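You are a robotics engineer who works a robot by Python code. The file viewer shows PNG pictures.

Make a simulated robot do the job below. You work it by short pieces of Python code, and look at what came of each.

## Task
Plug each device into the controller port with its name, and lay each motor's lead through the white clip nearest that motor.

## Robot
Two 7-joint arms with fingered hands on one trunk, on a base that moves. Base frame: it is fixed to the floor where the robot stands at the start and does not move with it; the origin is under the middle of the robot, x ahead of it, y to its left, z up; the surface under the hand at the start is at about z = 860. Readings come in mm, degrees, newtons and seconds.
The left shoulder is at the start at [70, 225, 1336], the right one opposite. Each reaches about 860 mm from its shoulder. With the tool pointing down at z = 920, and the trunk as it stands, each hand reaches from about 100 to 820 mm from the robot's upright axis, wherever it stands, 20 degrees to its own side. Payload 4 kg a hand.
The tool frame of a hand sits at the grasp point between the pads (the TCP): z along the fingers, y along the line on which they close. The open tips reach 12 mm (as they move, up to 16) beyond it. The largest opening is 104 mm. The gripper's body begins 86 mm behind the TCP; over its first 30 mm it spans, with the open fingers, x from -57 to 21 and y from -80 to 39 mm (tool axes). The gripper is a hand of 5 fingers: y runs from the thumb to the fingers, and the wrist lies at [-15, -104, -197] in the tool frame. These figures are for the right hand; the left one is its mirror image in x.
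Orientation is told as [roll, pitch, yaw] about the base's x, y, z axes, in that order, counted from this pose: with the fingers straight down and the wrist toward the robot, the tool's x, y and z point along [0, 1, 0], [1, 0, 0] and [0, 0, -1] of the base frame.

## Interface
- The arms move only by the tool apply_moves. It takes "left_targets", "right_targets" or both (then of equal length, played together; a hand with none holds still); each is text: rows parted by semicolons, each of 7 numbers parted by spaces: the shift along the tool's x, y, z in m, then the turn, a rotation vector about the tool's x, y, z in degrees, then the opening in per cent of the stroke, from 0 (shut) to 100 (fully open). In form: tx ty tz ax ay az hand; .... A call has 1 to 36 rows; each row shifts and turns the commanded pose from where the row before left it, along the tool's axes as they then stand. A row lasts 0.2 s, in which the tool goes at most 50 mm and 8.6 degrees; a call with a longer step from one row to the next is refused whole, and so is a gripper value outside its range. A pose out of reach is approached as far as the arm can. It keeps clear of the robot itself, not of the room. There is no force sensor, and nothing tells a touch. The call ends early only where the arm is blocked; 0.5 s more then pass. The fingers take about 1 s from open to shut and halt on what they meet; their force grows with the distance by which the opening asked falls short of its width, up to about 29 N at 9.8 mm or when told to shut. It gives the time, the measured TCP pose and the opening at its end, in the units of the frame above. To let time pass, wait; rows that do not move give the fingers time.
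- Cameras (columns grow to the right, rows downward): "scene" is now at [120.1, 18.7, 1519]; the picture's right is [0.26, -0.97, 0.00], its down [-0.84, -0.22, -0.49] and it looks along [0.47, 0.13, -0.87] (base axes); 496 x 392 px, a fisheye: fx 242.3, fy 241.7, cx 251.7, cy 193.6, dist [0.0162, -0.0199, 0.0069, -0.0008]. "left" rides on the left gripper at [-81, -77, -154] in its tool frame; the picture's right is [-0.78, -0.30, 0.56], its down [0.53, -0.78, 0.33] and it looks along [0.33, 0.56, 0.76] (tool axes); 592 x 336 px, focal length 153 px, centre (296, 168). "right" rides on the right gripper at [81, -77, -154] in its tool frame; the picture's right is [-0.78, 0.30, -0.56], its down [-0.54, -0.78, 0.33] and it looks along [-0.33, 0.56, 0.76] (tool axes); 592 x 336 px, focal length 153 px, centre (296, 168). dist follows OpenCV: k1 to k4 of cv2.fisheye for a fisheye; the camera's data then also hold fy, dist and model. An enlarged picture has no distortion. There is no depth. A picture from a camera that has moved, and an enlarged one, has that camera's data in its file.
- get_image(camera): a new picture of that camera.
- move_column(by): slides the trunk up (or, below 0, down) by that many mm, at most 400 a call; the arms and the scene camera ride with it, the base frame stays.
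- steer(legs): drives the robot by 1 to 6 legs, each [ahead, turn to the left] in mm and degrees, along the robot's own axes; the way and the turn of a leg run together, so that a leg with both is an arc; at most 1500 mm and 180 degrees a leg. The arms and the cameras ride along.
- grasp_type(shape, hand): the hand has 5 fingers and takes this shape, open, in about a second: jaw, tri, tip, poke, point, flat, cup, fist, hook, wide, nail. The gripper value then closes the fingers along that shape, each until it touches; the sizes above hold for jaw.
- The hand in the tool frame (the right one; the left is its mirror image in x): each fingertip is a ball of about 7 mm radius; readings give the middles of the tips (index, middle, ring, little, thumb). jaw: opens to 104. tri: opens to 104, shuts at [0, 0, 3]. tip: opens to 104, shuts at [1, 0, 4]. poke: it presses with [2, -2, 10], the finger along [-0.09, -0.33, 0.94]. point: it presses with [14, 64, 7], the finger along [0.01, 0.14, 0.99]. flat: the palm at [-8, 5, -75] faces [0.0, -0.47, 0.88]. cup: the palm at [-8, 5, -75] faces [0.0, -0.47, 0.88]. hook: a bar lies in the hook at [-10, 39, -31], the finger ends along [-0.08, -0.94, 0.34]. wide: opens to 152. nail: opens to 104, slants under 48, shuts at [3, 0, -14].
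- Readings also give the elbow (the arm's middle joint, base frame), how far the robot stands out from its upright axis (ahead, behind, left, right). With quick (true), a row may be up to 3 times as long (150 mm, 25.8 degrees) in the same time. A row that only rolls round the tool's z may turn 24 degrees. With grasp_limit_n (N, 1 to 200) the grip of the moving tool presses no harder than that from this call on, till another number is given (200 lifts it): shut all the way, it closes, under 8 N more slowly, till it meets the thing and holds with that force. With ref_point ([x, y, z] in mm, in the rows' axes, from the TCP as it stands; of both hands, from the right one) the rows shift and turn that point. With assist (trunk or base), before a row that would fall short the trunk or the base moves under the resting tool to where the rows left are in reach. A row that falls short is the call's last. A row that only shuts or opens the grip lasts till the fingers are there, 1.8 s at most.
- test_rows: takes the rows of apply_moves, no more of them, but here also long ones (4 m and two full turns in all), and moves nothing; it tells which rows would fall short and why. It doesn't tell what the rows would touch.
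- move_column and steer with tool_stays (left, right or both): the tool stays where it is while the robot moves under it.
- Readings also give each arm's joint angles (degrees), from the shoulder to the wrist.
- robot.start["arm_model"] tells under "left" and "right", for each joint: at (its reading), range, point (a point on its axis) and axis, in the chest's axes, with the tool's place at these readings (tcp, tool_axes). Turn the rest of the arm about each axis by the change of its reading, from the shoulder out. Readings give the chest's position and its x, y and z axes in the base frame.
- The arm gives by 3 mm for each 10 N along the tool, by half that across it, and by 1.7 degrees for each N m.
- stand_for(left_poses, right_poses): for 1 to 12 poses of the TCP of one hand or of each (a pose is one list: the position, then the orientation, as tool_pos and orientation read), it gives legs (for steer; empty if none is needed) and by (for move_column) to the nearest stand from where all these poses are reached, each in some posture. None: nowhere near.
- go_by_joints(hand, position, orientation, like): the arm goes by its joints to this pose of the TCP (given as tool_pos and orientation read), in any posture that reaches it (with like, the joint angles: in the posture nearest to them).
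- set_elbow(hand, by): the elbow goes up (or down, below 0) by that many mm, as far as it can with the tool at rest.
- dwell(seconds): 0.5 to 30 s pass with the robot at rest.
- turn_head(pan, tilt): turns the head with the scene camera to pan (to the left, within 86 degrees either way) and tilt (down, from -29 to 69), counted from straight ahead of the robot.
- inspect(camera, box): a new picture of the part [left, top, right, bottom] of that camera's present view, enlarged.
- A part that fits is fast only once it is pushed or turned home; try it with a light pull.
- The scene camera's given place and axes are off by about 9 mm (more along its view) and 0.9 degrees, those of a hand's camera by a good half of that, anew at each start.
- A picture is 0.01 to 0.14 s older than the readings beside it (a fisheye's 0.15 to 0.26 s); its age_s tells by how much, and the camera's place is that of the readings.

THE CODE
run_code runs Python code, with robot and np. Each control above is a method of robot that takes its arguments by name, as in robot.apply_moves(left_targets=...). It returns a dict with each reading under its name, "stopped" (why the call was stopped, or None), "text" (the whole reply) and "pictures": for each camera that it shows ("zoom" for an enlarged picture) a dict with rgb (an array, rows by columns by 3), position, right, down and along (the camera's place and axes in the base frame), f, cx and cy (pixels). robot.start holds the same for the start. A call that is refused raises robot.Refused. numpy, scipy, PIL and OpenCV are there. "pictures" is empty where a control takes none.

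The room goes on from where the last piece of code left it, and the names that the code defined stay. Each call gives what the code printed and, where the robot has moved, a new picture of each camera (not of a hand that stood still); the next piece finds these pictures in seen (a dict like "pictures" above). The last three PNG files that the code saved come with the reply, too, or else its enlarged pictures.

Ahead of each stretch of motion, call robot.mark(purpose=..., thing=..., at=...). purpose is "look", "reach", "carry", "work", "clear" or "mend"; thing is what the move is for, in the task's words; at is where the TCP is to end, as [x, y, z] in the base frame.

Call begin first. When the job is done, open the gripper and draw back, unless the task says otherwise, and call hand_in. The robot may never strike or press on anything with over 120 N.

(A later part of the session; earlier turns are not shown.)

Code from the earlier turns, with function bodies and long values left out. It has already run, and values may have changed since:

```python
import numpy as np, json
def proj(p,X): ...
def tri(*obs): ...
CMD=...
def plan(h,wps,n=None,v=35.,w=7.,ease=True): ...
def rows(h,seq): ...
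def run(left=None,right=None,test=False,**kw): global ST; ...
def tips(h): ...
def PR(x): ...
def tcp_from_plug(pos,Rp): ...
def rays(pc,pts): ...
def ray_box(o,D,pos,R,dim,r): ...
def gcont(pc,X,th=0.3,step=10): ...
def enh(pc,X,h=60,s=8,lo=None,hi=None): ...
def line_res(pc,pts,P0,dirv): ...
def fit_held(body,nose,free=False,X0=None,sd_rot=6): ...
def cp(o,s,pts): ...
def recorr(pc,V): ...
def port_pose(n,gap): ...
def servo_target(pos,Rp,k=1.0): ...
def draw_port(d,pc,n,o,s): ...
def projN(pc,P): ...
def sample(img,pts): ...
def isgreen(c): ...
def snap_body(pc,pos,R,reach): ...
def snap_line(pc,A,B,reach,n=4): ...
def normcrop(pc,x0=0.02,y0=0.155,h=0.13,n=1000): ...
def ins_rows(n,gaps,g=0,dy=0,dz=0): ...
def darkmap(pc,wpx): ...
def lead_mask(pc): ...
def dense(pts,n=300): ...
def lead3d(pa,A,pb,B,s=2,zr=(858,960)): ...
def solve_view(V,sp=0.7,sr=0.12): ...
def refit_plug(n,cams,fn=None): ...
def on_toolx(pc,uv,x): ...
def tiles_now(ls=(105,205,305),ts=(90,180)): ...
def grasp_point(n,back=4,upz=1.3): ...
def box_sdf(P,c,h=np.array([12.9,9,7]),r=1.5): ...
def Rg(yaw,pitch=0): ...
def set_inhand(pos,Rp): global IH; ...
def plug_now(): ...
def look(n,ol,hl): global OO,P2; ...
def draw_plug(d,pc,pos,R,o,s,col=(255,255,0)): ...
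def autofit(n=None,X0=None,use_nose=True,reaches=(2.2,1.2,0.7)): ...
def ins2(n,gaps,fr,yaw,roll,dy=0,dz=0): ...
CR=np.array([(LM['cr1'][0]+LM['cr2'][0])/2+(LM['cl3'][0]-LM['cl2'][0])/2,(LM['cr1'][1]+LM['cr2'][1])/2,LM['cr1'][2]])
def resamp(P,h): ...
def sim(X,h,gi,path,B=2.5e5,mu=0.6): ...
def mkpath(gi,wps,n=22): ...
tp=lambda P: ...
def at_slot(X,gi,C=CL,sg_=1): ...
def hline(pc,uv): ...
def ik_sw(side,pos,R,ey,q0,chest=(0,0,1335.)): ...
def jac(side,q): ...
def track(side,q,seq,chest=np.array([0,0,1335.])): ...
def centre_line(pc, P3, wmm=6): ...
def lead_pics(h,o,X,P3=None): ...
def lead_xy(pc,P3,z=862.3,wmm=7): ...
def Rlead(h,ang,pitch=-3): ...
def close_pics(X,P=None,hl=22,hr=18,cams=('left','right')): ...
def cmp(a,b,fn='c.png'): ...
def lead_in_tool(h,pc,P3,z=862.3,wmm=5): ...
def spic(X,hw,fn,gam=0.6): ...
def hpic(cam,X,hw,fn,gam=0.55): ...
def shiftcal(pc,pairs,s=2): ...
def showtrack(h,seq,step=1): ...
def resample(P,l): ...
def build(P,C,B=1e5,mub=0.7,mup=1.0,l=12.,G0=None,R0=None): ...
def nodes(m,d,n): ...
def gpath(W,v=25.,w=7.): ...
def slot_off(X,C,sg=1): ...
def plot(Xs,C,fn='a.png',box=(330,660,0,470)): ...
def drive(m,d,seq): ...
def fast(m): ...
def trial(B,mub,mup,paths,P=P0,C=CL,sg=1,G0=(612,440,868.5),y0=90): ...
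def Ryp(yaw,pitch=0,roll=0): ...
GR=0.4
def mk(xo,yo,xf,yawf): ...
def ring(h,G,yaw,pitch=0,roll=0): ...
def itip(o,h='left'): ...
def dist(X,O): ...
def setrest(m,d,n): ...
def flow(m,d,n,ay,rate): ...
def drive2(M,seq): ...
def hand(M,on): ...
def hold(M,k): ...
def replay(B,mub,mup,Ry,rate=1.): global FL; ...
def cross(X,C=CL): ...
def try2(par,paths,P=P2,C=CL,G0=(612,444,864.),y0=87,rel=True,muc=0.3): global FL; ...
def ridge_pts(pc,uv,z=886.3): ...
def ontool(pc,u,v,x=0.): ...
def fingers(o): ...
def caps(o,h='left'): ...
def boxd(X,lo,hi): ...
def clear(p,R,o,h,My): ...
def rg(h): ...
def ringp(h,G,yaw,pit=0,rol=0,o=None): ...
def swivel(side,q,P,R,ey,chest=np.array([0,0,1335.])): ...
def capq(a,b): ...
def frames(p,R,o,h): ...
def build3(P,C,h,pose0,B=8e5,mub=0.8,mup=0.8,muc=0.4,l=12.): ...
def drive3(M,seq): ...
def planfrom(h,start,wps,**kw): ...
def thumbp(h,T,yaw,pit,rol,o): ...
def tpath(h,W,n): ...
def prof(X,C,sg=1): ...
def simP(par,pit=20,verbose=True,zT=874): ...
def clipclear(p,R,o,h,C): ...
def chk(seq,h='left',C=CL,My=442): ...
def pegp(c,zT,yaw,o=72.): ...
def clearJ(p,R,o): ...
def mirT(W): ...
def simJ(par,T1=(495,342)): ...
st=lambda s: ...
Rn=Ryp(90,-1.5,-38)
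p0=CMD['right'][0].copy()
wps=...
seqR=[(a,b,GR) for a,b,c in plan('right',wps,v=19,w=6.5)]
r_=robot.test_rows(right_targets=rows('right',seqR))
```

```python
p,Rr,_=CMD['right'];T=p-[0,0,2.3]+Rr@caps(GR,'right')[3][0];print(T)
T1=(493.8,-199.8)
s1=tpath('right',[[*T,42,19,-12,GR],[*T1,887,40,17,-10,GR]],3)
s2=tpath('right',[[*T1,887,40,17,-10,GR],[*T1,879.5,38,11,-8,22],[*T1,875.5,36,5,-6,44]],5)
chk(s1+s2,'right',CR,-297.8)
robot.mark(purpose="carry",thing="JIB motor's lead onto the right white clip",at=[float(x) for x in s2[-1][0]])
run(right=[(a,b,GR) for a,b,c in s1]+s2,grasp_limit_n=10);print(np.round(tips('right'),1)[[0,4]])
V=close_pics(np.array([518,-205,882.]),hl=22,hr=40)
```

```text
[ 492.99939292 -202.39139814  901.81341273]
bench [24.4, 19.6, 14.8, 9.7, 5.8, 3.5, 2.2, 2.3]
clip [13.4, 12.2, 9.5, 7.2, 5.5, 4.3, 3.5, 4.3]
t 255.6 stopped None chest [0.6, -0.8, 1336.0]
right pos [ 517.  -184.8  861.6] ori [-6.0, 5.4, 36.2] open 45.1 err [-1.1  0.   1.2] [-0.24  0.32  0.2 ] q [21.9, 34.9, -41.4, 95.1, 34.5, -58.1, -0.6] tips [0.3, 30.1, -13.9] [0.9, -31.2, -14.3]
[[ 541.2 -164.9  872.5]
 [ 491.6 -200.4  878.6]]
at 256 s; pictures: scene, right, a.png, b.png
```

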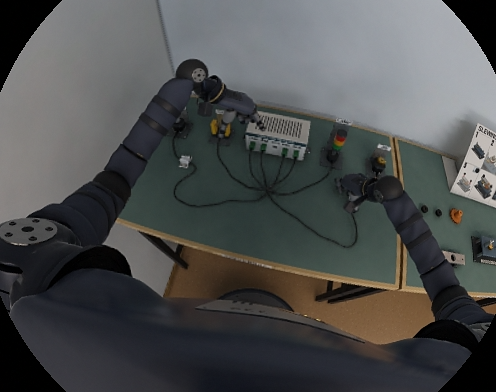

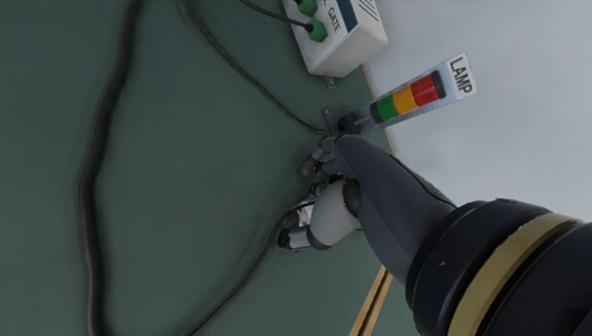

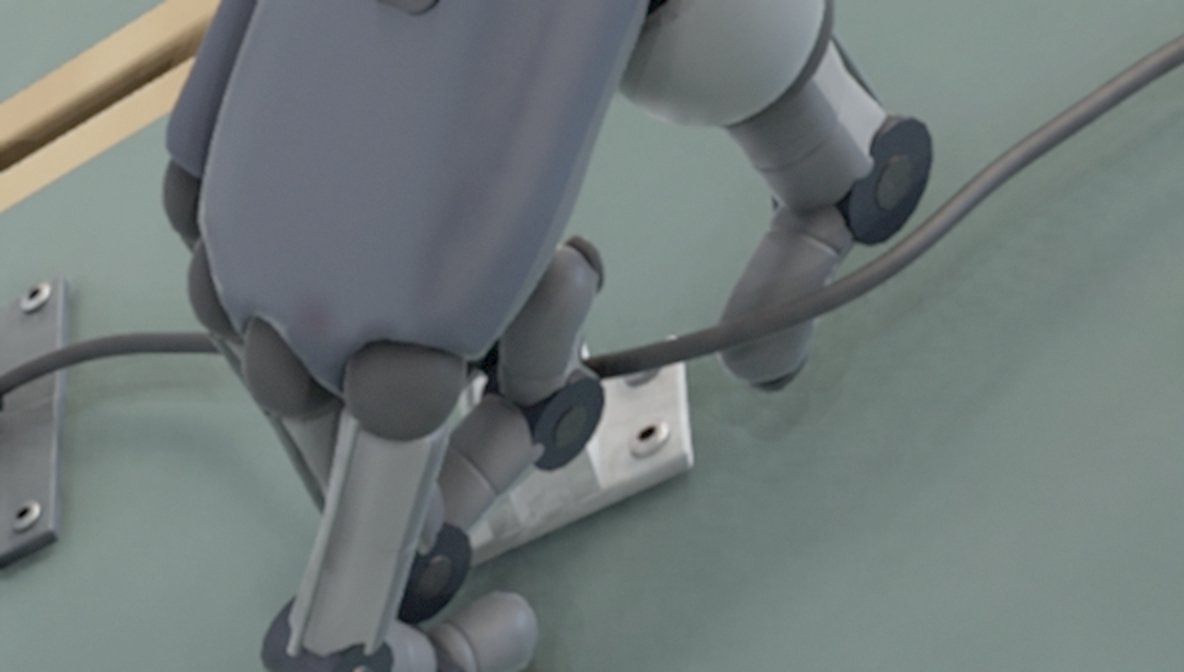

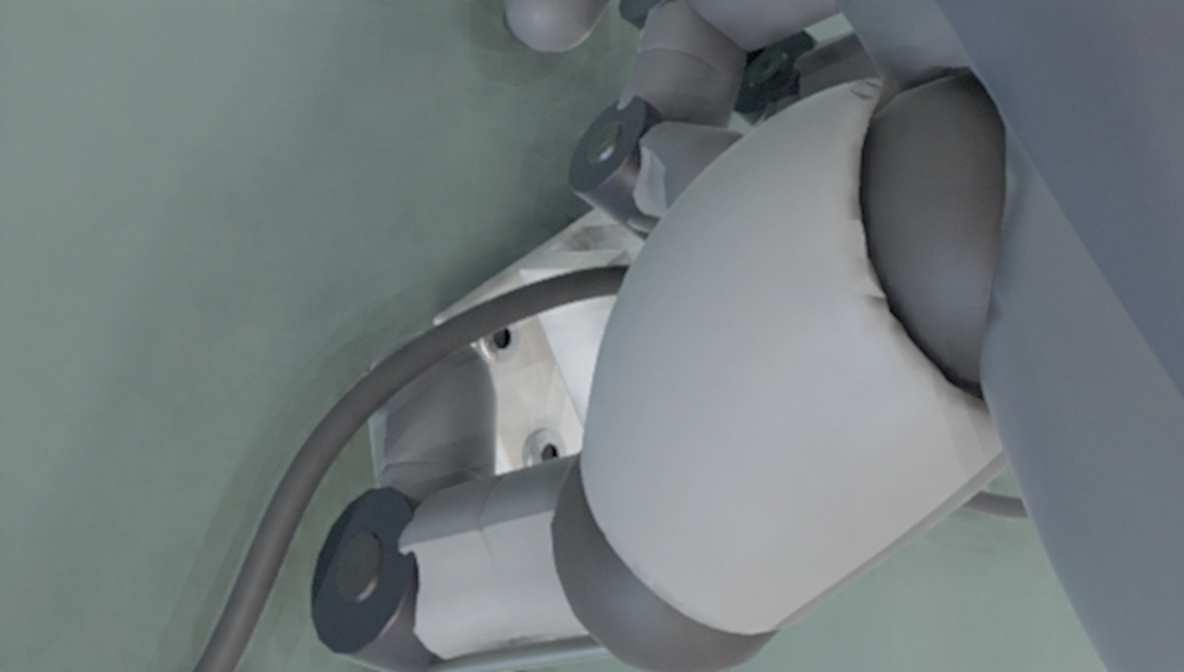

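```python
pl=shiftcal(V['left'],[('cr1',(649,436)),('j1',(26,515)),('j2',(36,297))])
pr=shiftcal(V['right'],[('cr1',(501,339)),('cr2',(548,453))])
A=[(620,279),(580,284),(540,296),(500,312),(460,331),(420,353),(380,384),(340,422),(300,480),(260,570),(220,660)]
B=[(590,368),(640,359),(690,347),(740,332),(790,315),(840,293),(890,265),(935,230),(980,188),(1040,142),(1110,96),(1180,50)]
print(lead3d(pr,A,pl,B).round(1))
print(tri((pl,770/2,345/2),(pr,435/2,400/2)))
```

```text
shift [[3.8, 7.1], [4.2, 6.2], [3.7, 7.2]]
shift [[-2.7, 1.3], [-3.1, -1.0]]
[[ 521.3 -198.2  888.     1.7]
 [ 515.3 -195.9  887.5    0.3]
 [ 509.3 -194.4  886.8    0.4]
 [ 503.3 -193.5  886.     0.5]
 [ 497.3 -192.8  885.5    0.2]
 [ 491.6 -192.5  884.8    0.1]
 [ 485.7 -193.1  884.     0.4]
 [ 479.8 -194.3  883.2    0.3]
 [ 473.6 -197.7  881.8    0.2]
 [ 466.3 -203.7  880.2    0.3]
 [ 459.2 -209.3  879.2    0.1]]
(array([ 495.8, -201.3,  875.4]), [1.1, 1.1])
at 256 s; pictures: none, as the robot has not moved
```

```python
T2=(492.3,-203.0)
s2=tpath('right',[[*T1,875.5,36,5,-6,44],[493,-201.5,872,31,2,-2,51],[*T2,868.6,28,0,0,58],[*T2,868.2,24,0,0,65],[*T2,868.2,20,0,0,72]],8)
chk(s2,'right',CR,-297.8)
robot.mark(purpose="carry",thing="JIB motor's lead onto the right white clip",at=[float(x) for x in s2[-1][0]])
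run(right=s2,grasp_limit_n=10);print(np.round(tips('right'),1)[[0,4]])
V=close_pics(np.array([520,-207,880.]),hl=22,hr=40)
```

```text
bench [2.1, 1.8, 1.4, 1.0, 0.8, 0.8, 0.9, 0.9]
clip [2.6, 2.6, 3.0, 4.2, 6.4, 8.8, 10.7, 10.7]
t 257.4 stopped None chest [0.6, -0.8, 1336.0]
right pos [ 536.  -188.5  873.4] ori [0.2, 0.2, 20.1] open 74.5 err [ 1.9 -0.7 -0.4] [0.12 0.26 0.1 ] q [17.9, 32.5, -34.2, 96.2, 28.5, -57.1, 14.2] tips [0.4, 44.2, 3.9] [0.2, -45.2, 3.1]
[[ 577.4 -172.9  869.3]
 [ 493.5 -203.8  870.5]]
at 257 s; pictures: scene, right, a.png, b.png
```

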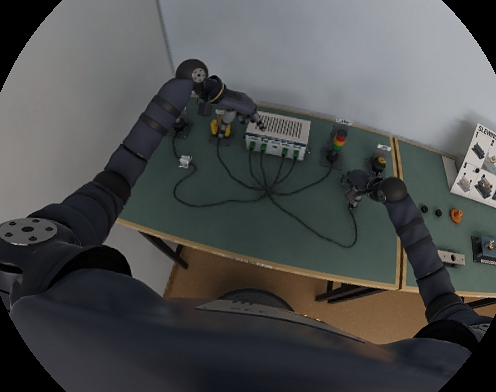

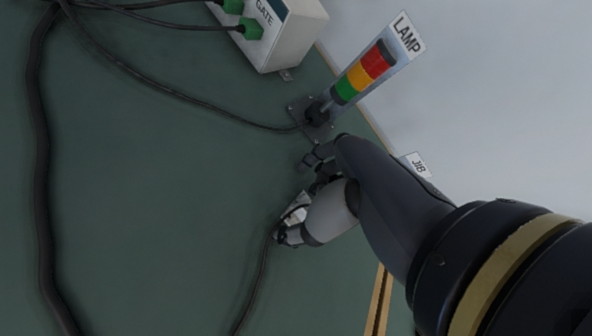

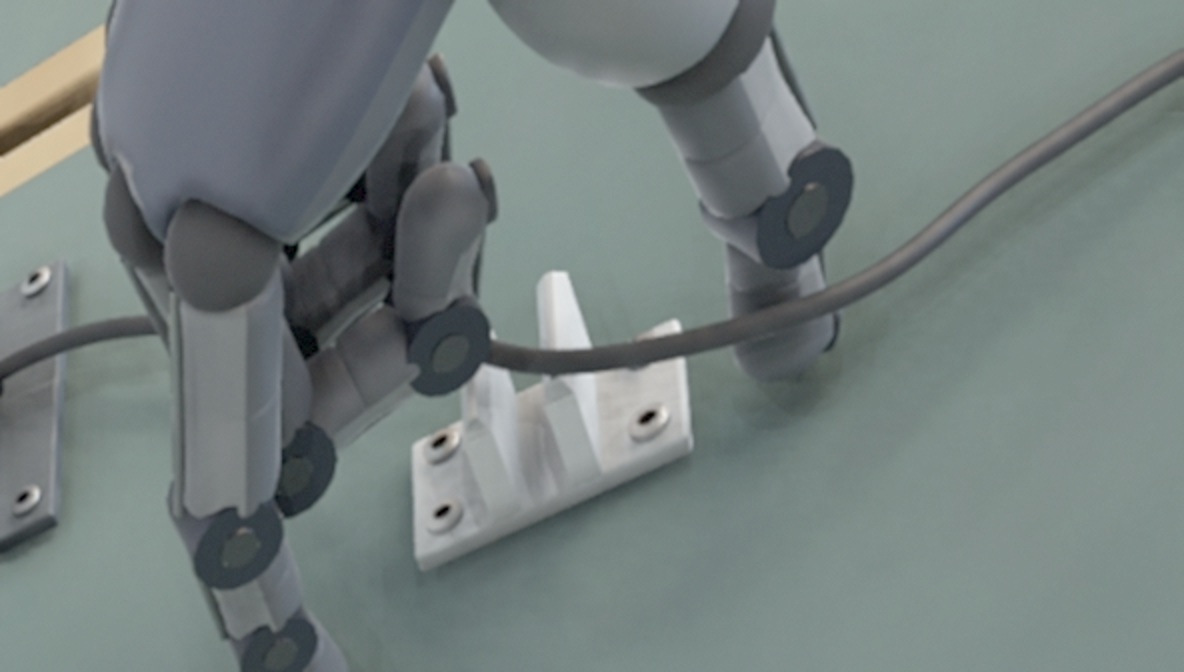

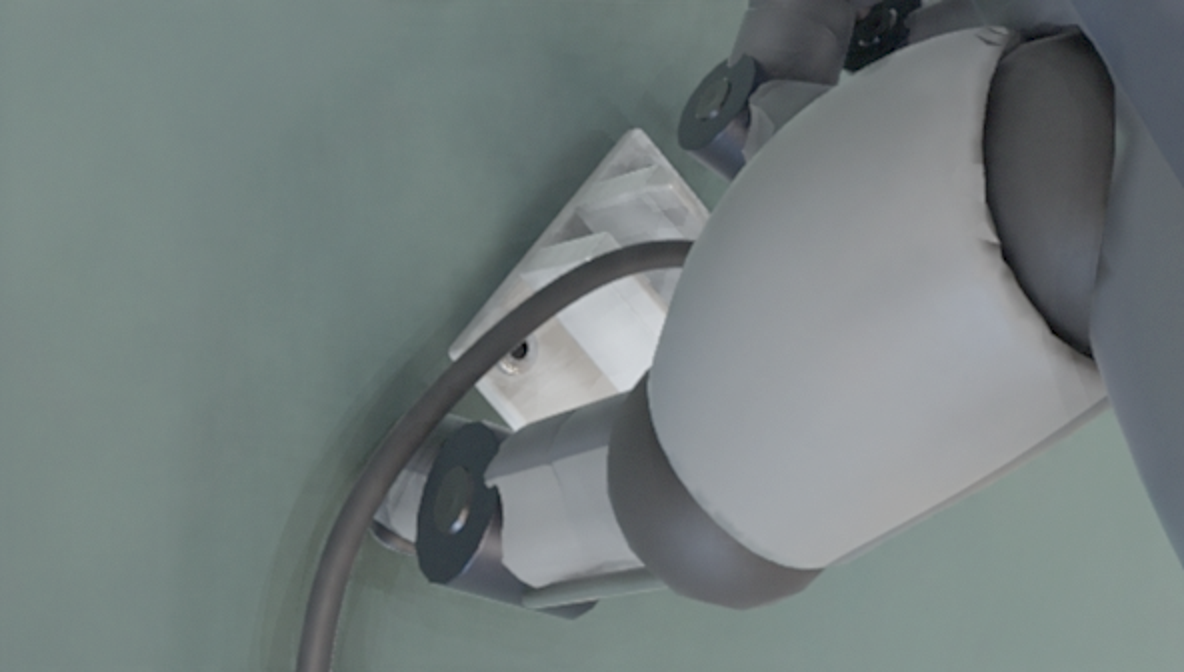

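```python
s1=tpath('right',[[*T2,868.2,20,0,0,72],[491.8,-201.5,874,-15,0,0,72]],5)
c0=s1[-1][0][:2];print(c0)
cE=np.array([533.0,-213.3])
s2=[pegp(c0+(cE-c0)*k,z,-y) for k,z,y in ((0.2,875.5,22),(0.4,877,29),(0.6,878,36),(0.8,878.5,43),(0.95,878.5,50),(1,878.5,56),(1,878.3,60))]
chk(s1+s2,'right',CR,-297.8);o_=showtrack('right',s1+s2,4)
robot.mark(purpose="work",thing="JIB motor's lead, turned into the right white clip",at=[float(x) for x in s2[-1][0]])
run(right=s1+s2,grasp_limit_n=10);print(np.round(tips('right'),1)[[0,4]])
V=close_pics(np.array([534,-213,882.]),hl=18,hr=42)
```

```text
[ 534.72574372 -213.00191836]
bench [2.1, 3.2, 4.4, 5.5, 6.7, 8.5, 10.0, 11.0, 11.5, 11.5, 11.5, 11.3]
clip [11.0, 11.3, 11.7, 12.1, 12.7, 12.3, 12.4, 13.0, 14.3, 16.0, 17.8, 19.0]
0 [ 536. -193.  875.] [ 16.  31. -32.  98.  22. -60.  22.] el [ 167. -384. 1062.] wr [ 437. -231. 1072.]
4 [ 535. -213.  880.] [ 13.  22. -27. 100.   0. -74.  45.] el [ 156. -341. 1038.] wr [ 430. -200. 1077.]
8 [ 533. -213.  884.] [ 15.  11. -25.  96. -18. -89.  65.] el [ 170. -282. 1025.] wr [ 447. -153. 1082.]
11 [ 533. -213.  884.] [ 17.   5. -23.  90. -25. -97.  76.] el [ 185. -248. 1026.] wr [ 468. -130. 1081.]
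t 260.2 stopped None chest [1.1, 0.4, 1335.4]
right pos [ 535.4 -213.2  885.9] ori [0.0, 0.3, -59.8] open 76.4 err [2.4 0.1 1.7] [0.26 0.15 0.2 ] q [18.6, 7.7, -25.6, 90.0, -22.1, -98.3, 78.6] tips [0.9, 46.6, 4.2] [0.2, -45.2, 3.1]
[[ 559.6 -253.   881.5]
 [ 512.8 -174.   883. ]]
at 260 s; pictures: scene, right, a.png, b.png
```

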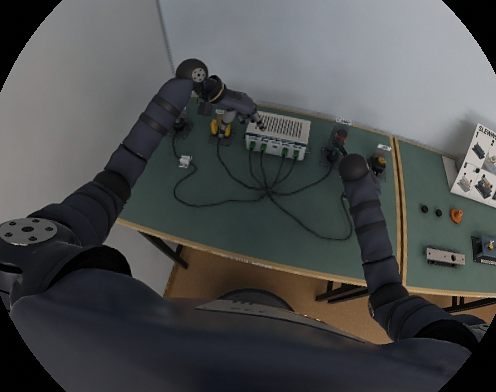

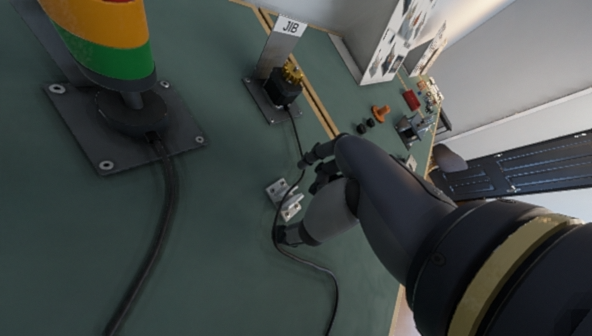

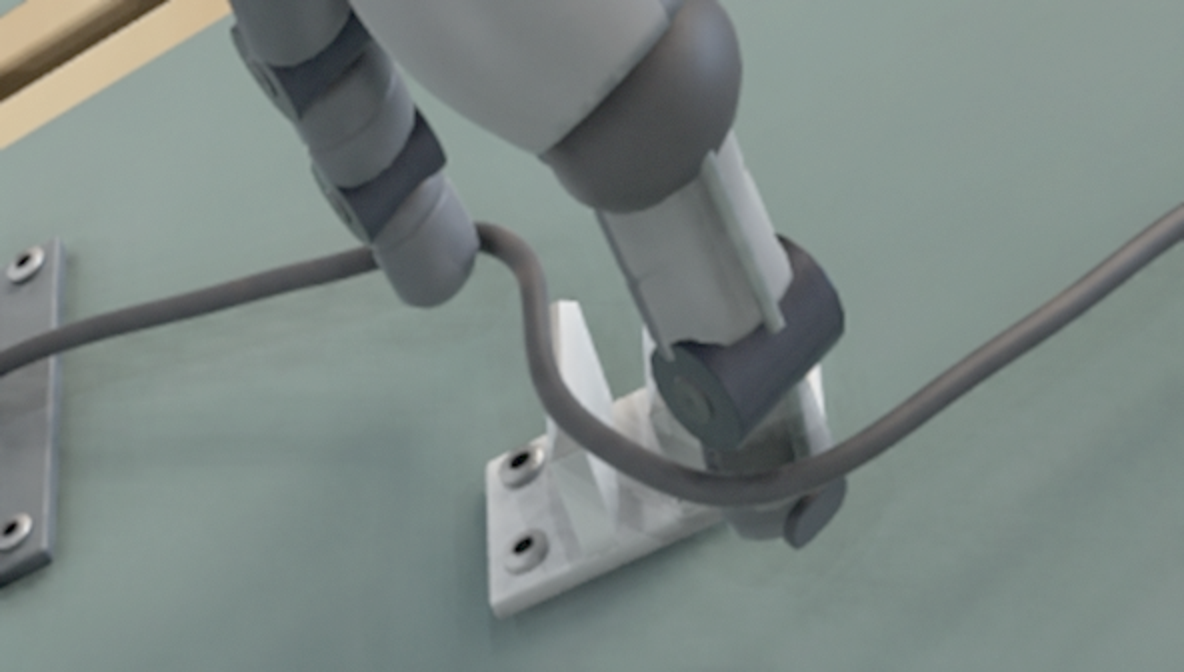

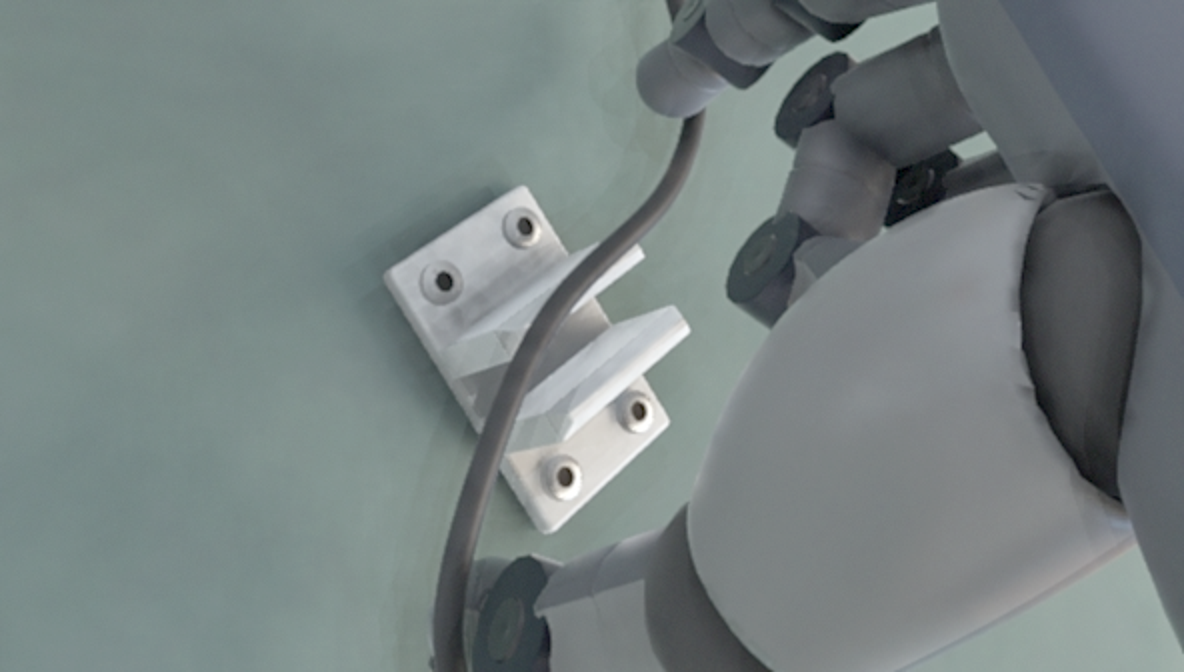

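```python
pl=shiftcal(V['left'],[('cr3',(525,549)),('cr4',(521,464)),('j1',(12,531)),('j2',(26,264))])
pr=shiftcal(V['right'],[('cr1',(565,477)),('cr2',(638,411)),('cr3',(444,281)),('cr4',(525,226))])
A=[(695,118),(685,160),(665,196),(630,232),(590,270),(555,312),(528,360),(503,415),(482,475),(462,540),(450,600),(450,660)]
B=[(375,258),(430,243),(480,237),(505,246),(525,268),(535,300),(539,345),(550,388),(580,425),(620,455),(670,478),(720,490),(770,487),(820,468),(880,435)]
print(lead3d(pr,A,pl,B).round(1))
```

```text
shift [[3.5, 7.7], [3.3, 7.9], [4.5, 6.5], [4.7, 7.6]]
shift [[0.1, -3.7], [-0.7, -3.4], [-0.9, -4.0], [-0.9, -3.8]]
[[ 552.4 -253.   881.2    0.1]
 [ 548.3 -240.   888.2    0.1]
 [ 545.  -235.5  884.8    0.1]
 [ 548.9 -199.2  920.     0.2]
 [ 549.8 -183.8  931.2    0.2]
 [ 541.5 -204.2  888.5    0.3]
 [ 533.9 -210.4  864.2    0. ]
 [ 533.3 -192.3  882.     0.2]
 [ 529.8 -182.7  886.8    0.1]
 [ 526.  -174.3  890.2    0.2]
 [ 521.4 -168.9  890.5    0.2]
 [ 530.3 -149.7  932.5    0. ]]
at 260 s; pictures: none, as the robot has not moved
```

```python
print(ridge_pts(pr,A[1:10],888)[:,:2].tolist())
c0=CMD['right'][0][:2].copy();cE=np.array([530.6,-213.3])
s2=[pegp(c0+(cE-c0)*k,z,-y) for k,z,y in ((0.25,877.5,63.5),(0.55,876.5,68),(0.85,875.7,72.5),(1,875.2,76))]
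robot.mark(purpose="work",thing="JIB motor's lead, turned into the right white clip",at=[float(x) for x in s2[-1][0]])
run(right=s2,grasp_limit_n=10);print(np.round(tips('right'),1)[[0,4]])
V=close_pics(np.array([534,-213,880.]),hl=16,hr=42)
```

```text
[[548.3, -240.2], [545.5, -232.8], [544.2, -223.3], [543.2, -213.4], [541.4, -204.5], [538.3, -196.8], [534.6, -189.2], [530.1, -182.1], [525.4, -175.2]]
t 261.5 stopped None chest [1.6, -0.8, 1336.5]
right pos [ 533.5 -213.2  882. ] ori [-0.3, 0.1, -75.5] open 75.1 err [2.9 0.1 0.9] [0.02 0.32 0.5 ] q [21.4, 2.1, -22.5, 83.0, -27.8, -104.6, 89.0] tips [3.1, 45.9, 4.6] [0.3, -40.3, 2.8]
[[ 548.  -256.9  877.3]
 [ 523.7 -174.1  879.3]]
at 261 s; pictures: scene, right, a.png, b.png
```

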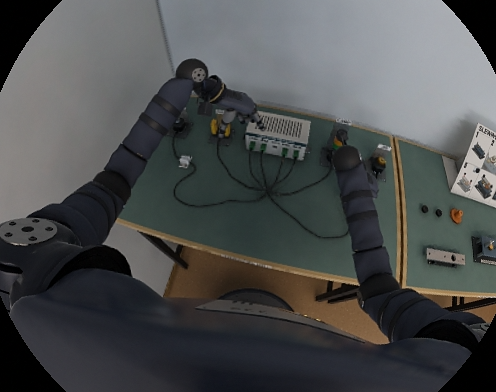

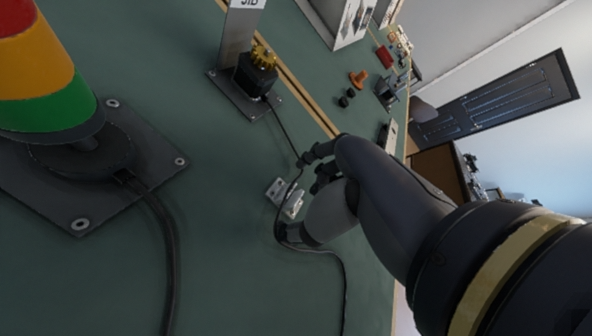

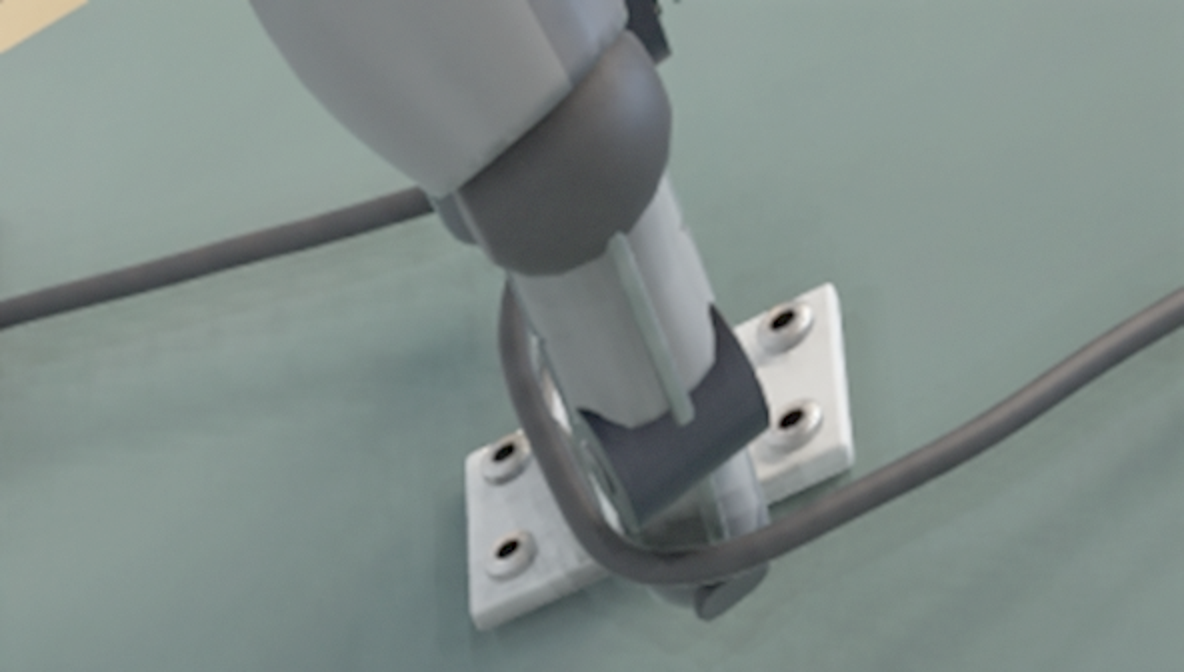

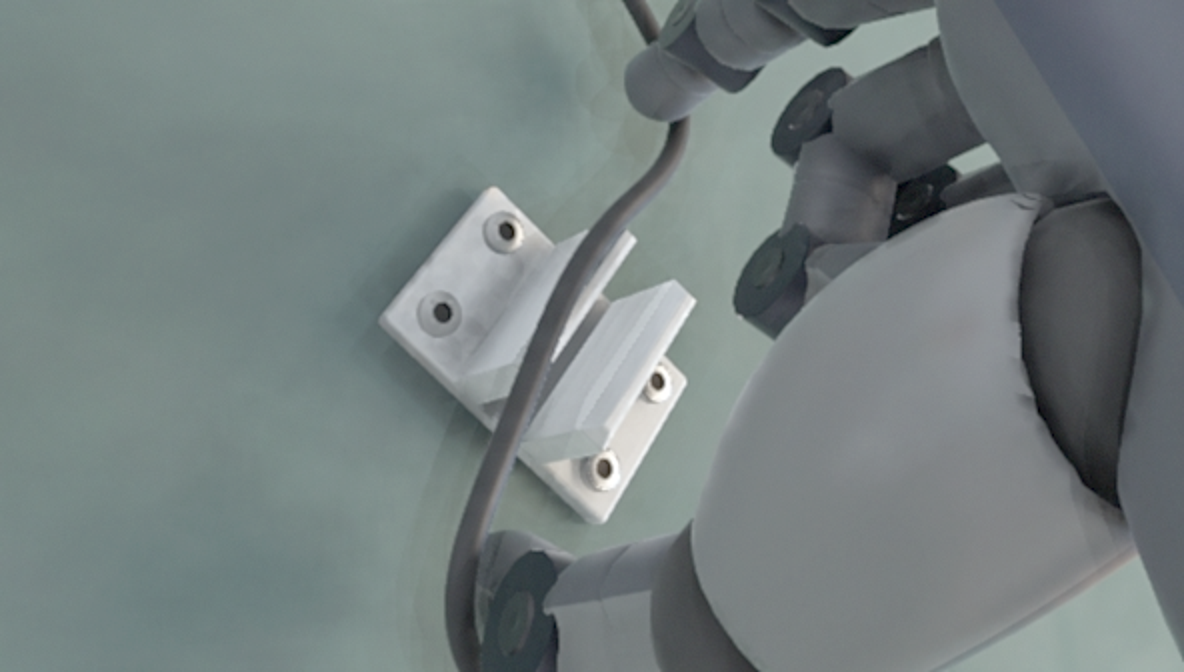

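```python
pl=shiftcal(V['left'],[('cr3',(510,552)),('cr4',(504,457)),('cr1',(793,421)),('cr2',(785,324))])
pr=shiftcal(V['right'],[('cr1',(604,469)),('cr2',(658,382)),('cr3',(441,313)),('cr4',(506,232))])
A=[(680,125),(672,158),(650,186),(618,218),(588,258),(562,305),(538,358),(516,415),(495,470),(472,535),(460,600),(463,655)]
B=[(516,285),(513,330),(522,380),(545,435),(570,490),(600,540),(635,565),(675,570),(720,560),(780,535),(860,498)]
print(lead3d(pr,A[2:],pl,B,zr=(870,900)).round(1))
for z in (883,886,889): print(z,ridge_pts(pr,A,z)[:,:2].tolist())
print([ (proj(pl,[541.2,y,884])*2).round(0).tolist() for y in (-228,-213,-198)],[ (proj(pr,[541.2,y,884])*2).round(0).tolist() for y in (-228,-213,-198)])
```

```text
shift [[8.1, 1.9], [7.0, 2.4], [9.7, -0.0], [9.9, 1.1]]
shift [[4.2, -4.8], [4.0, -4.0], [3.3, -4.8], [3.2, -4.0]]
[[ 542.9 -235.2  884.2   25.2]
 [ 544.6 -225.6  885.8    0.4]
 [ 545.  -216.4  886.5    0.5]
 [ 544.2 -207.6  887.     0.3]
 [ 542.5 -199.2  886.8    0.3]
 [ 540.6 -190.8  887.2    0.3]
 [ 538.7 -183.4  887.2    0.2]
 [ 536.4 -175.1  887.5    0.2]
 [ 534.1 -167.5  890.2    0.1]
 [ 533.6 -160.8  898.5    0.2]]
883 [[544.4, -249.2], [542.2, -243.2], [542.5, -236.1], [543.7, -227.5], [543.8, -218.6], [542.9, -209.9], [541.2, -201.2], [539.1, -192.8], [537.1, -185.1], [534.7, -176.7], [531.2, -169.7], [526.9, -165.0]]
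886 [[545.3, -246.7], [543.2, -240.8], [543.5, -233.9], [544.6, -225.4], [544.8, -216.7], [543.9, -208.1], [542.2, -199.6], [540.1, -191.4], [538.2, -183.9], [535.9, -175.6], [532.4, -168.8], [528.2, -164.2]]
889 [[546.2, -244.1], [544.2, -238.4], [544.4, -231.6], [545.6, -223.3], [545.7, -214.8], [544.8, -206.4], [543.2, -198.1], [541.2, -190.0], [539.3, -182.6], [537.0, -174.6], [533.6, -167.8], [529.5, -163.4]]
[[546.0, 270.0], [549.0, 351.0], [553.0, 434.0]] [[634.0, 225.0], [585.0, 296.0], [530.0, 374.0]]
at 261 s; pictures: none, as the robot has not moved
```

```python
p0=CMD['right'][0].copy()
s2=[(p0+np.array([dx,0,dz]),Ryp(-y),72.) for dx,dz,y in ((-1,1.2,76),(-3.5,1.8,76),(-6.5,1.8,76.3),(-9,1.2,76.5),(-9.5,0.8,76.5))]
robot.mark(purpose="work",thing="JIB motor's lead, brought over the slot of the right white clip",at=[float(x) for x in s2[-1][0]])
run(right=s2,grasp_limit_n=10);print(np.round(tips('right'),1)[[0,4]])
V=close_pics(np.array([534,-213,880.]),hl=16,hr=42)
```

```text
t 263.0 stopped None chest [0.8, -0.5, 1336.5]
right pos [ 523.1 -213.3  883.2] ori [-0.5, -0.2, -76.5] open 72.7 err [2.  0.  1.3] [-0.31  0.44 -0.  ] q [20.3, 2.8, -23.5, 85.0, -27.5, -106.3, 90.2] tips [-0.8, 44.3, 4.0] [-0.5, -44.6, 3.4]
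[[ 532.6 -256.6  879.4]
 [ 512.2 -170.1  879.6]]
at 263 s; pictures: scene, right, a.png, b.png
```

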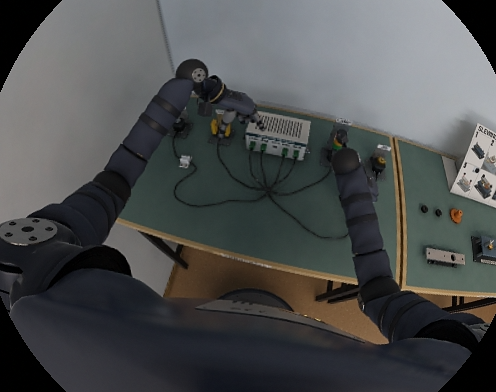

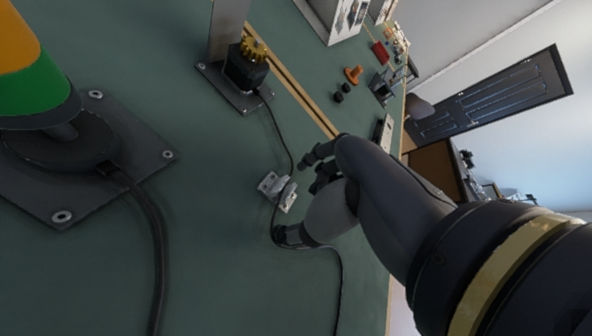

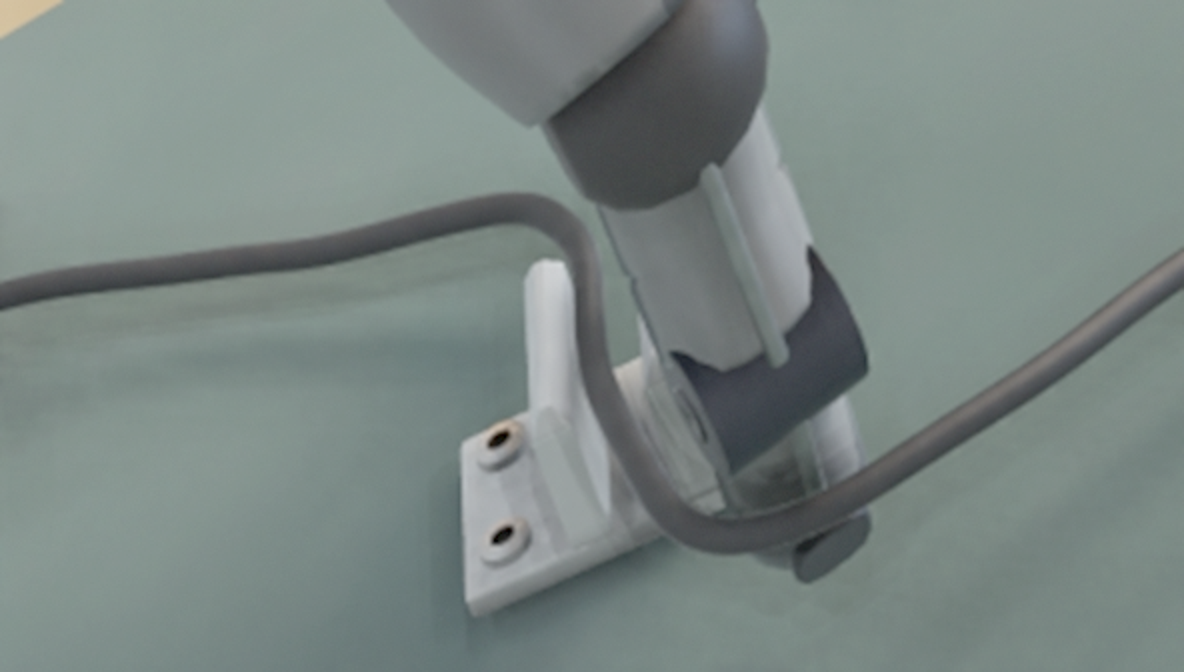

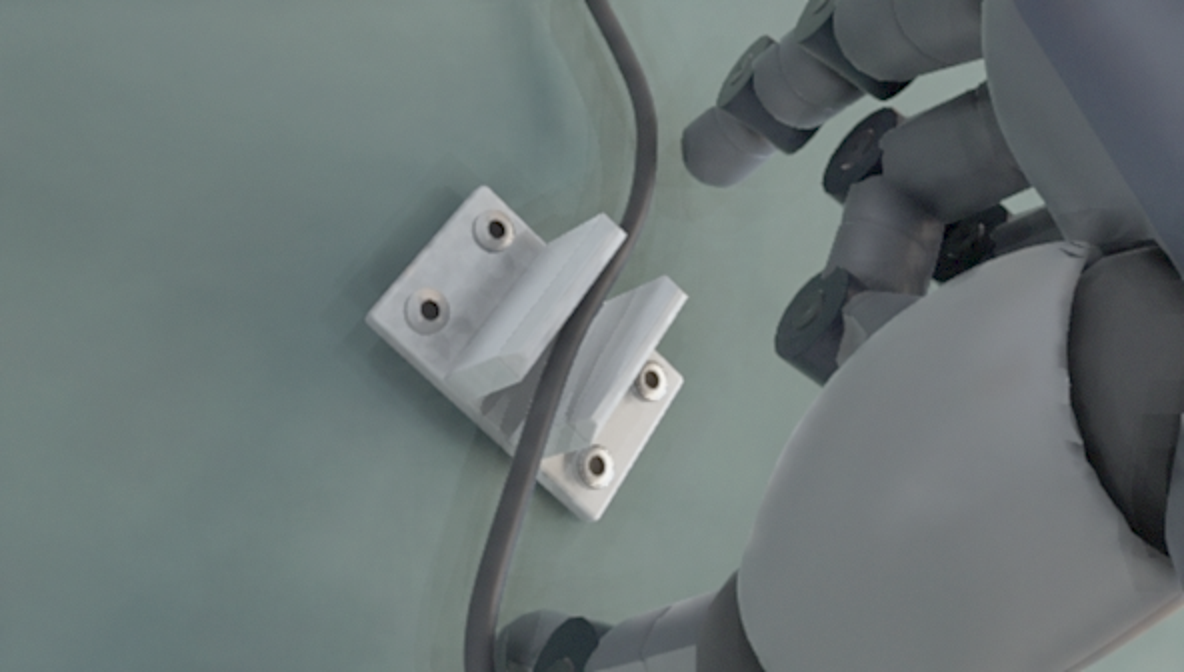

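```python
pl=shiftcal(V['left'],[('cr3',(505,539)),('cr4',(499,442))])
pr=shiftcal(V['right'],[('cr1',(597,466)),('cr2',(652,380)),('cr3',(430,310)),('cr4',(496,229))])
A=[(598,3),(625,55),(643,105),(646,160),(637,212),(615,265),(585,315),(560,365),(540,425),(520,490),(500,555),(484,615),(481,665)]
B=[(240,261),(310,252),(380,236),(440,220),(490,209),(530,208),(560,222),(580,252),(589,300),(595,360),(612,415),(640,470),(675,517),(715,536),(760,532),(820,511),(880,475)]
print(lead3d(pr,A,pl,B,zr=(865,895)).round(1))
for z in (876,880,884): print(z,ridge_pts(pr,A[3:10],z)[:,:2].tolist())
```

```text
shift [[5.1, 0.7], [4.0, 0.2]]
shift [[-4.5, -5.3], [-4.6, -4.5], [-5.1, -5.7], [-5.3, -5.3]]
[[ 564.6 -265.9  871.2    0.1]
 [ 555.1 -261.4  872.     0.3]
 [ 547.5 -255.1  873.8    0.3]
 [ 544.3 -238.4  885.     0.2]
 [ 537.9 -236.6  876.     0.4]
 [ 536.5 -224.7  878.5    0.2]
 [ 536.  -214.2  879.2    0.6]
 [ 535.1 -204.8  880.2    0.1]
 [ 533.3 -194.7  882.8    0.5]
 [ 530.9 -185.3  884.     0.4]
 [ 528.5 -176.8  884.8    0.2]
 [ 525.1 -170.5  882.8    1. ]
 [ 523.9 -164.2  887.8    0.7]]
876 [[541.9, -245.4], [537.9, -236.6], [535.7, -226.4], [535.0, -216.1], [533.7, -207.0], [531.0, -197.9], [528.1, -188.7]]
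880 [[542.9, -242.3], [539.0, -233.7], [536.9, -223.7], [536.3, -213.7], [535.0, -204.9], [532.4, -196.0], [529.5, -187.0]]
884 [[544.0, -239.2], [540.2, -230.8], [538.2, -221.1], [537.5, -211.3], [536.3, -202.8], [533.7, -194.1], [530.9, -185.3]]
at 263 s; pictures: none, as the robot has not moved
```

```python
p,Rr,_=CMD['right'];T=p-[0,0,2.3]+Rr@caps(72,'right')[3][0];print(T)
s1=tpath('right',[[*T,-76.5,0,0,72],[T[0],T[1],866.8,-76.5,-11,0,72]],5);s1.append(s1[-1])
o_=showtrack('right',s1,2);print(np.round([clearJ(a-[0,0,2.3],b,c) for a,b,c in s1]).min(0))
robot.mark(purpose="work",thing="JIB motor's lead, lowered into the right white clip",at=[float(x) for x in s1[-1][0]])
run(right=s1,grasp_limit_n=10);print(np.round(tips('right'),1)[[0,4]])
V=close_pics(np.array([534,-213,878.]),hl=16,hr=42)
```

```text
[ 510.72568803 -170.08788074  876.3       ]
0 [ 521. -213.  882.] [  20.    3.  -25.   85.  -29. -106.   91.] el [ 200. -233. 1031.] wr [ 480. -108. 1075.]
2 [ 521. -213.  881.] [  20.    3.  -27.   83.  -33. -107.   93.] el [ 200. -231. 1032.] wr [ 477.  -93. 1065.]
4 [ 521. -212.  881.] [  21.    2.  -30.   81.  -36. -107.   95.] el [ 202. -228. 1032.] wr [ 473.  -79. 1055.]
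5 [ 521. -212.  881.] [  21.    2.  -30.   81.  -36. -107.   95.] el [ 202. -228. 1032.] wr [ 473.  -79. 1055.]
[97. 52. -0.]
t 264.2 stopped None chest [0.3, -0.2, 1336.5]
right pos [ 520.5 -210.3  882.4] ori [-0.3, -10.8, -76.6] open 72.7 err [-0.3  1.6  1.6] [ 0.13  0.33 -0.16] q [20.5, 1.9, -29.9, 80.9, -36.5, -107.1, 94.7] tips [-0.8, 44.3, 4.0] [-0.5, -44.6, 3.4]
[[ 530.  -253.5  886.8]
 [ 510.  -168.4  870.7]]
at 264 s; pictures: scene, right, a.png, b.png
```

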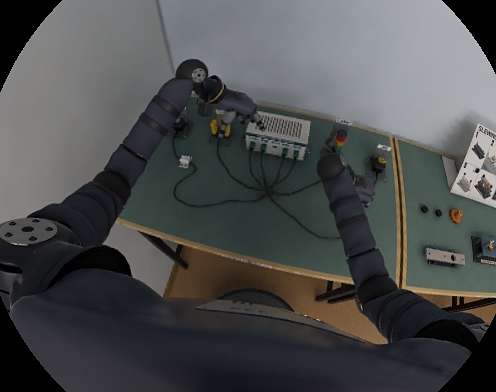

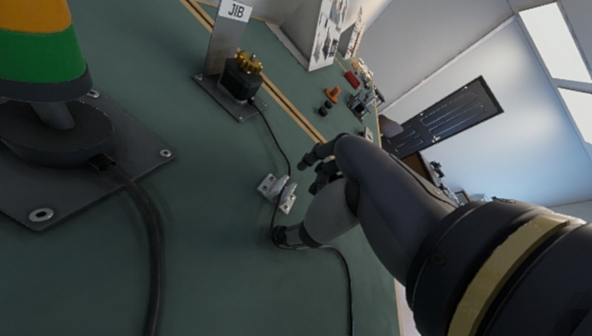

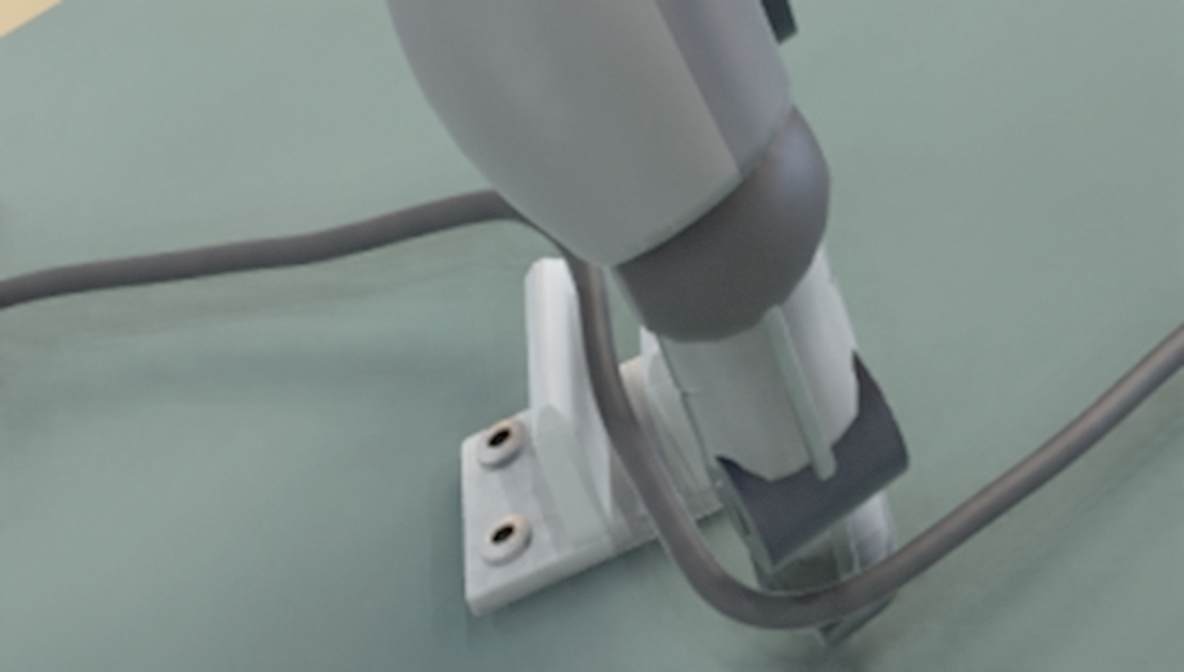

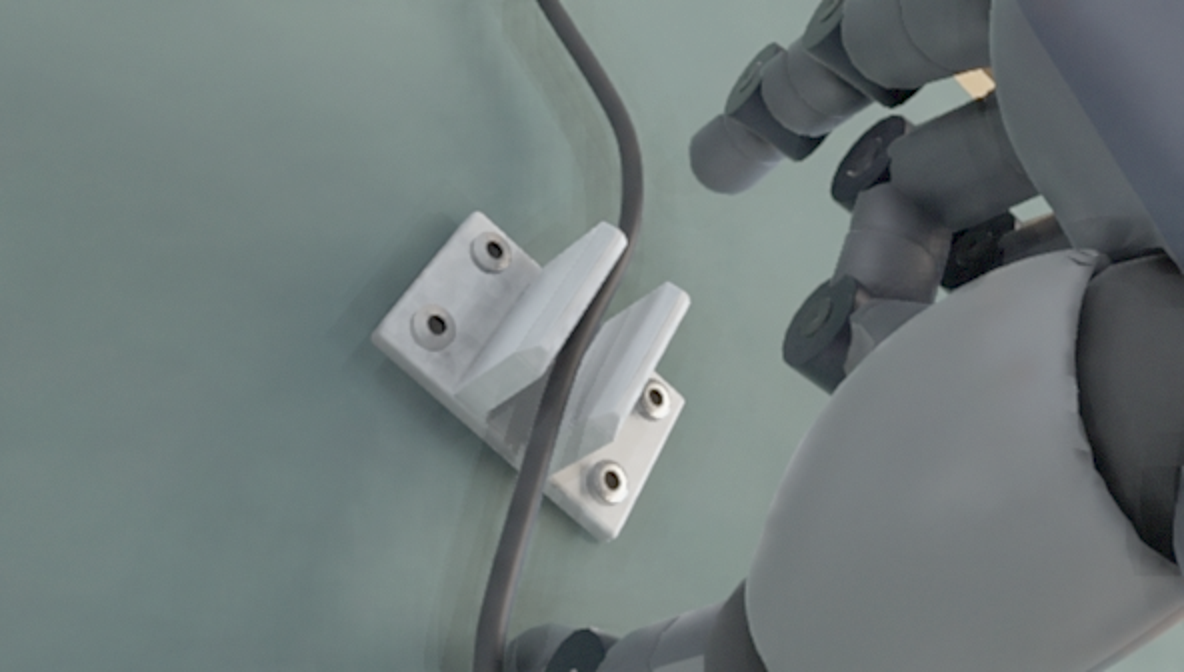

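```python
pl=shiftcal(V['left'],[('cr3',(505,539)),('cr4',(499,442))])
pr=shiftcal(V['right'],[('cr1',(611,481)),('cr2',(656,398)),('cr3',(436,325)),('cr4',(493,250))])
A=[(612,100),(628,150),(632,200),(622,255),(598,305),(572,355),(550,415),(532,480),(513,545),(496,605),(488,665)]
B=[(310,250),(380,234),(440,215),(490,204),(530,215),(570,250),(590,275),(598,330),(610,390),(640,460),(675,525),(710,580),(750,608),(800,612),(850,595)]
print(lead3d(pr,A,pl,B,zr=(865,895)).round(1))
for z in (874,877,880): print(z,ridge_pts(pr,A[3:9],z)[:,:2].tolist())
```

```text
shift [[5.8, 0.3], [4.7, -0.2]]
shift [[0.1, -2.6], [0.4, -2.5], [-0.9, -3.5], [-1.1, -3.6]]
[[ 553.2 -259.2  874.     0.2]
 [ 545.5 -252.8  873.8    0.1]
 [ 540.7 -240.7  877.2    0.3]
 [ 536.7 -231.1  876.     0.3]
 [ 535.9 -218.8  877.     0.5]
 [ 534.9 -208.8  876.2    0.4]
 [ 532.8 -198.5  875.8    0.2]
 [ 530.3 -188.2  876.2    0.2]
 [ 527.7 -179.3  875.5    0.2]
 [ 525.2 -171.9  874.5    0.2]
 [ 521.6 -166.   872.8    0.5]]
874 [[536.2, -233.0], [535.1, -221.5], [534.3, -210.6], [532.3, -199.8], [529.6, -189.6], [527.2, -180.2]]
877 [[537.0, -230.1], [535.9, -218.8], [535.1, -208.2], [533.2, -197.6], [530.5, -187.7], [528.2, -178.4]]
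880 [[537.8, -227.2], [536.7, -216.2], [536.0, -205.8], [534.0, -195.4], [531.4, -185.7], [529.2, -176.6]]
at 264 s; pictures: none, as the robot has not moved
```

```python
s1=tpath('right',[[T[0],T[1],866.8,-76.5,-11,0,72],[498,-183,867.3,-48,-11,0,72],[487.5,-203,867.8,-20,-11,0,72]],9)
chk(s1,'right',CR,-297.8)
robot.mark(purpose="clear",thing="JIB motor's lead in the right white clip",at=[float(x) for x in s1[-1][0]])
run(right=s1,grasp_limit_n=10);print(np.round(tips('right'),1)[[0,4]])
V=close_pics(np.array([531,-210,875.]),hl=18,hr=45)
```

```text
bench [-0.4, -0.3, -0.2, -0.1, 0.1, 0.2, 0.3, 0.4, 0.5]
clip [18.5, 16.3, 14.3, 12.7, 11.6, 11.1, 11.7, 13.3, 15.1]
t 266.5 stopped None chest [0.3, -0.6, 1336.5]
right pos [ 527.6 -218.1  883.2] ori [0.2, -10.8, -20.1] open 76.9 err [-0.3 -0.4  1.4] [ 0.25  0.12 -0.06] q [11.5, 28.6, -37.3, 103.6, -12.5, -71.0, 64.9] tips [-0.8, 44.3, 4.0] [-0.1, -45.3, 3.1]
[[ 568.9 -234.1  887.6]
 [ 486.3 -203.1  871.7]]
at 266 s; pictures: scene, right, a.png, b.png
```

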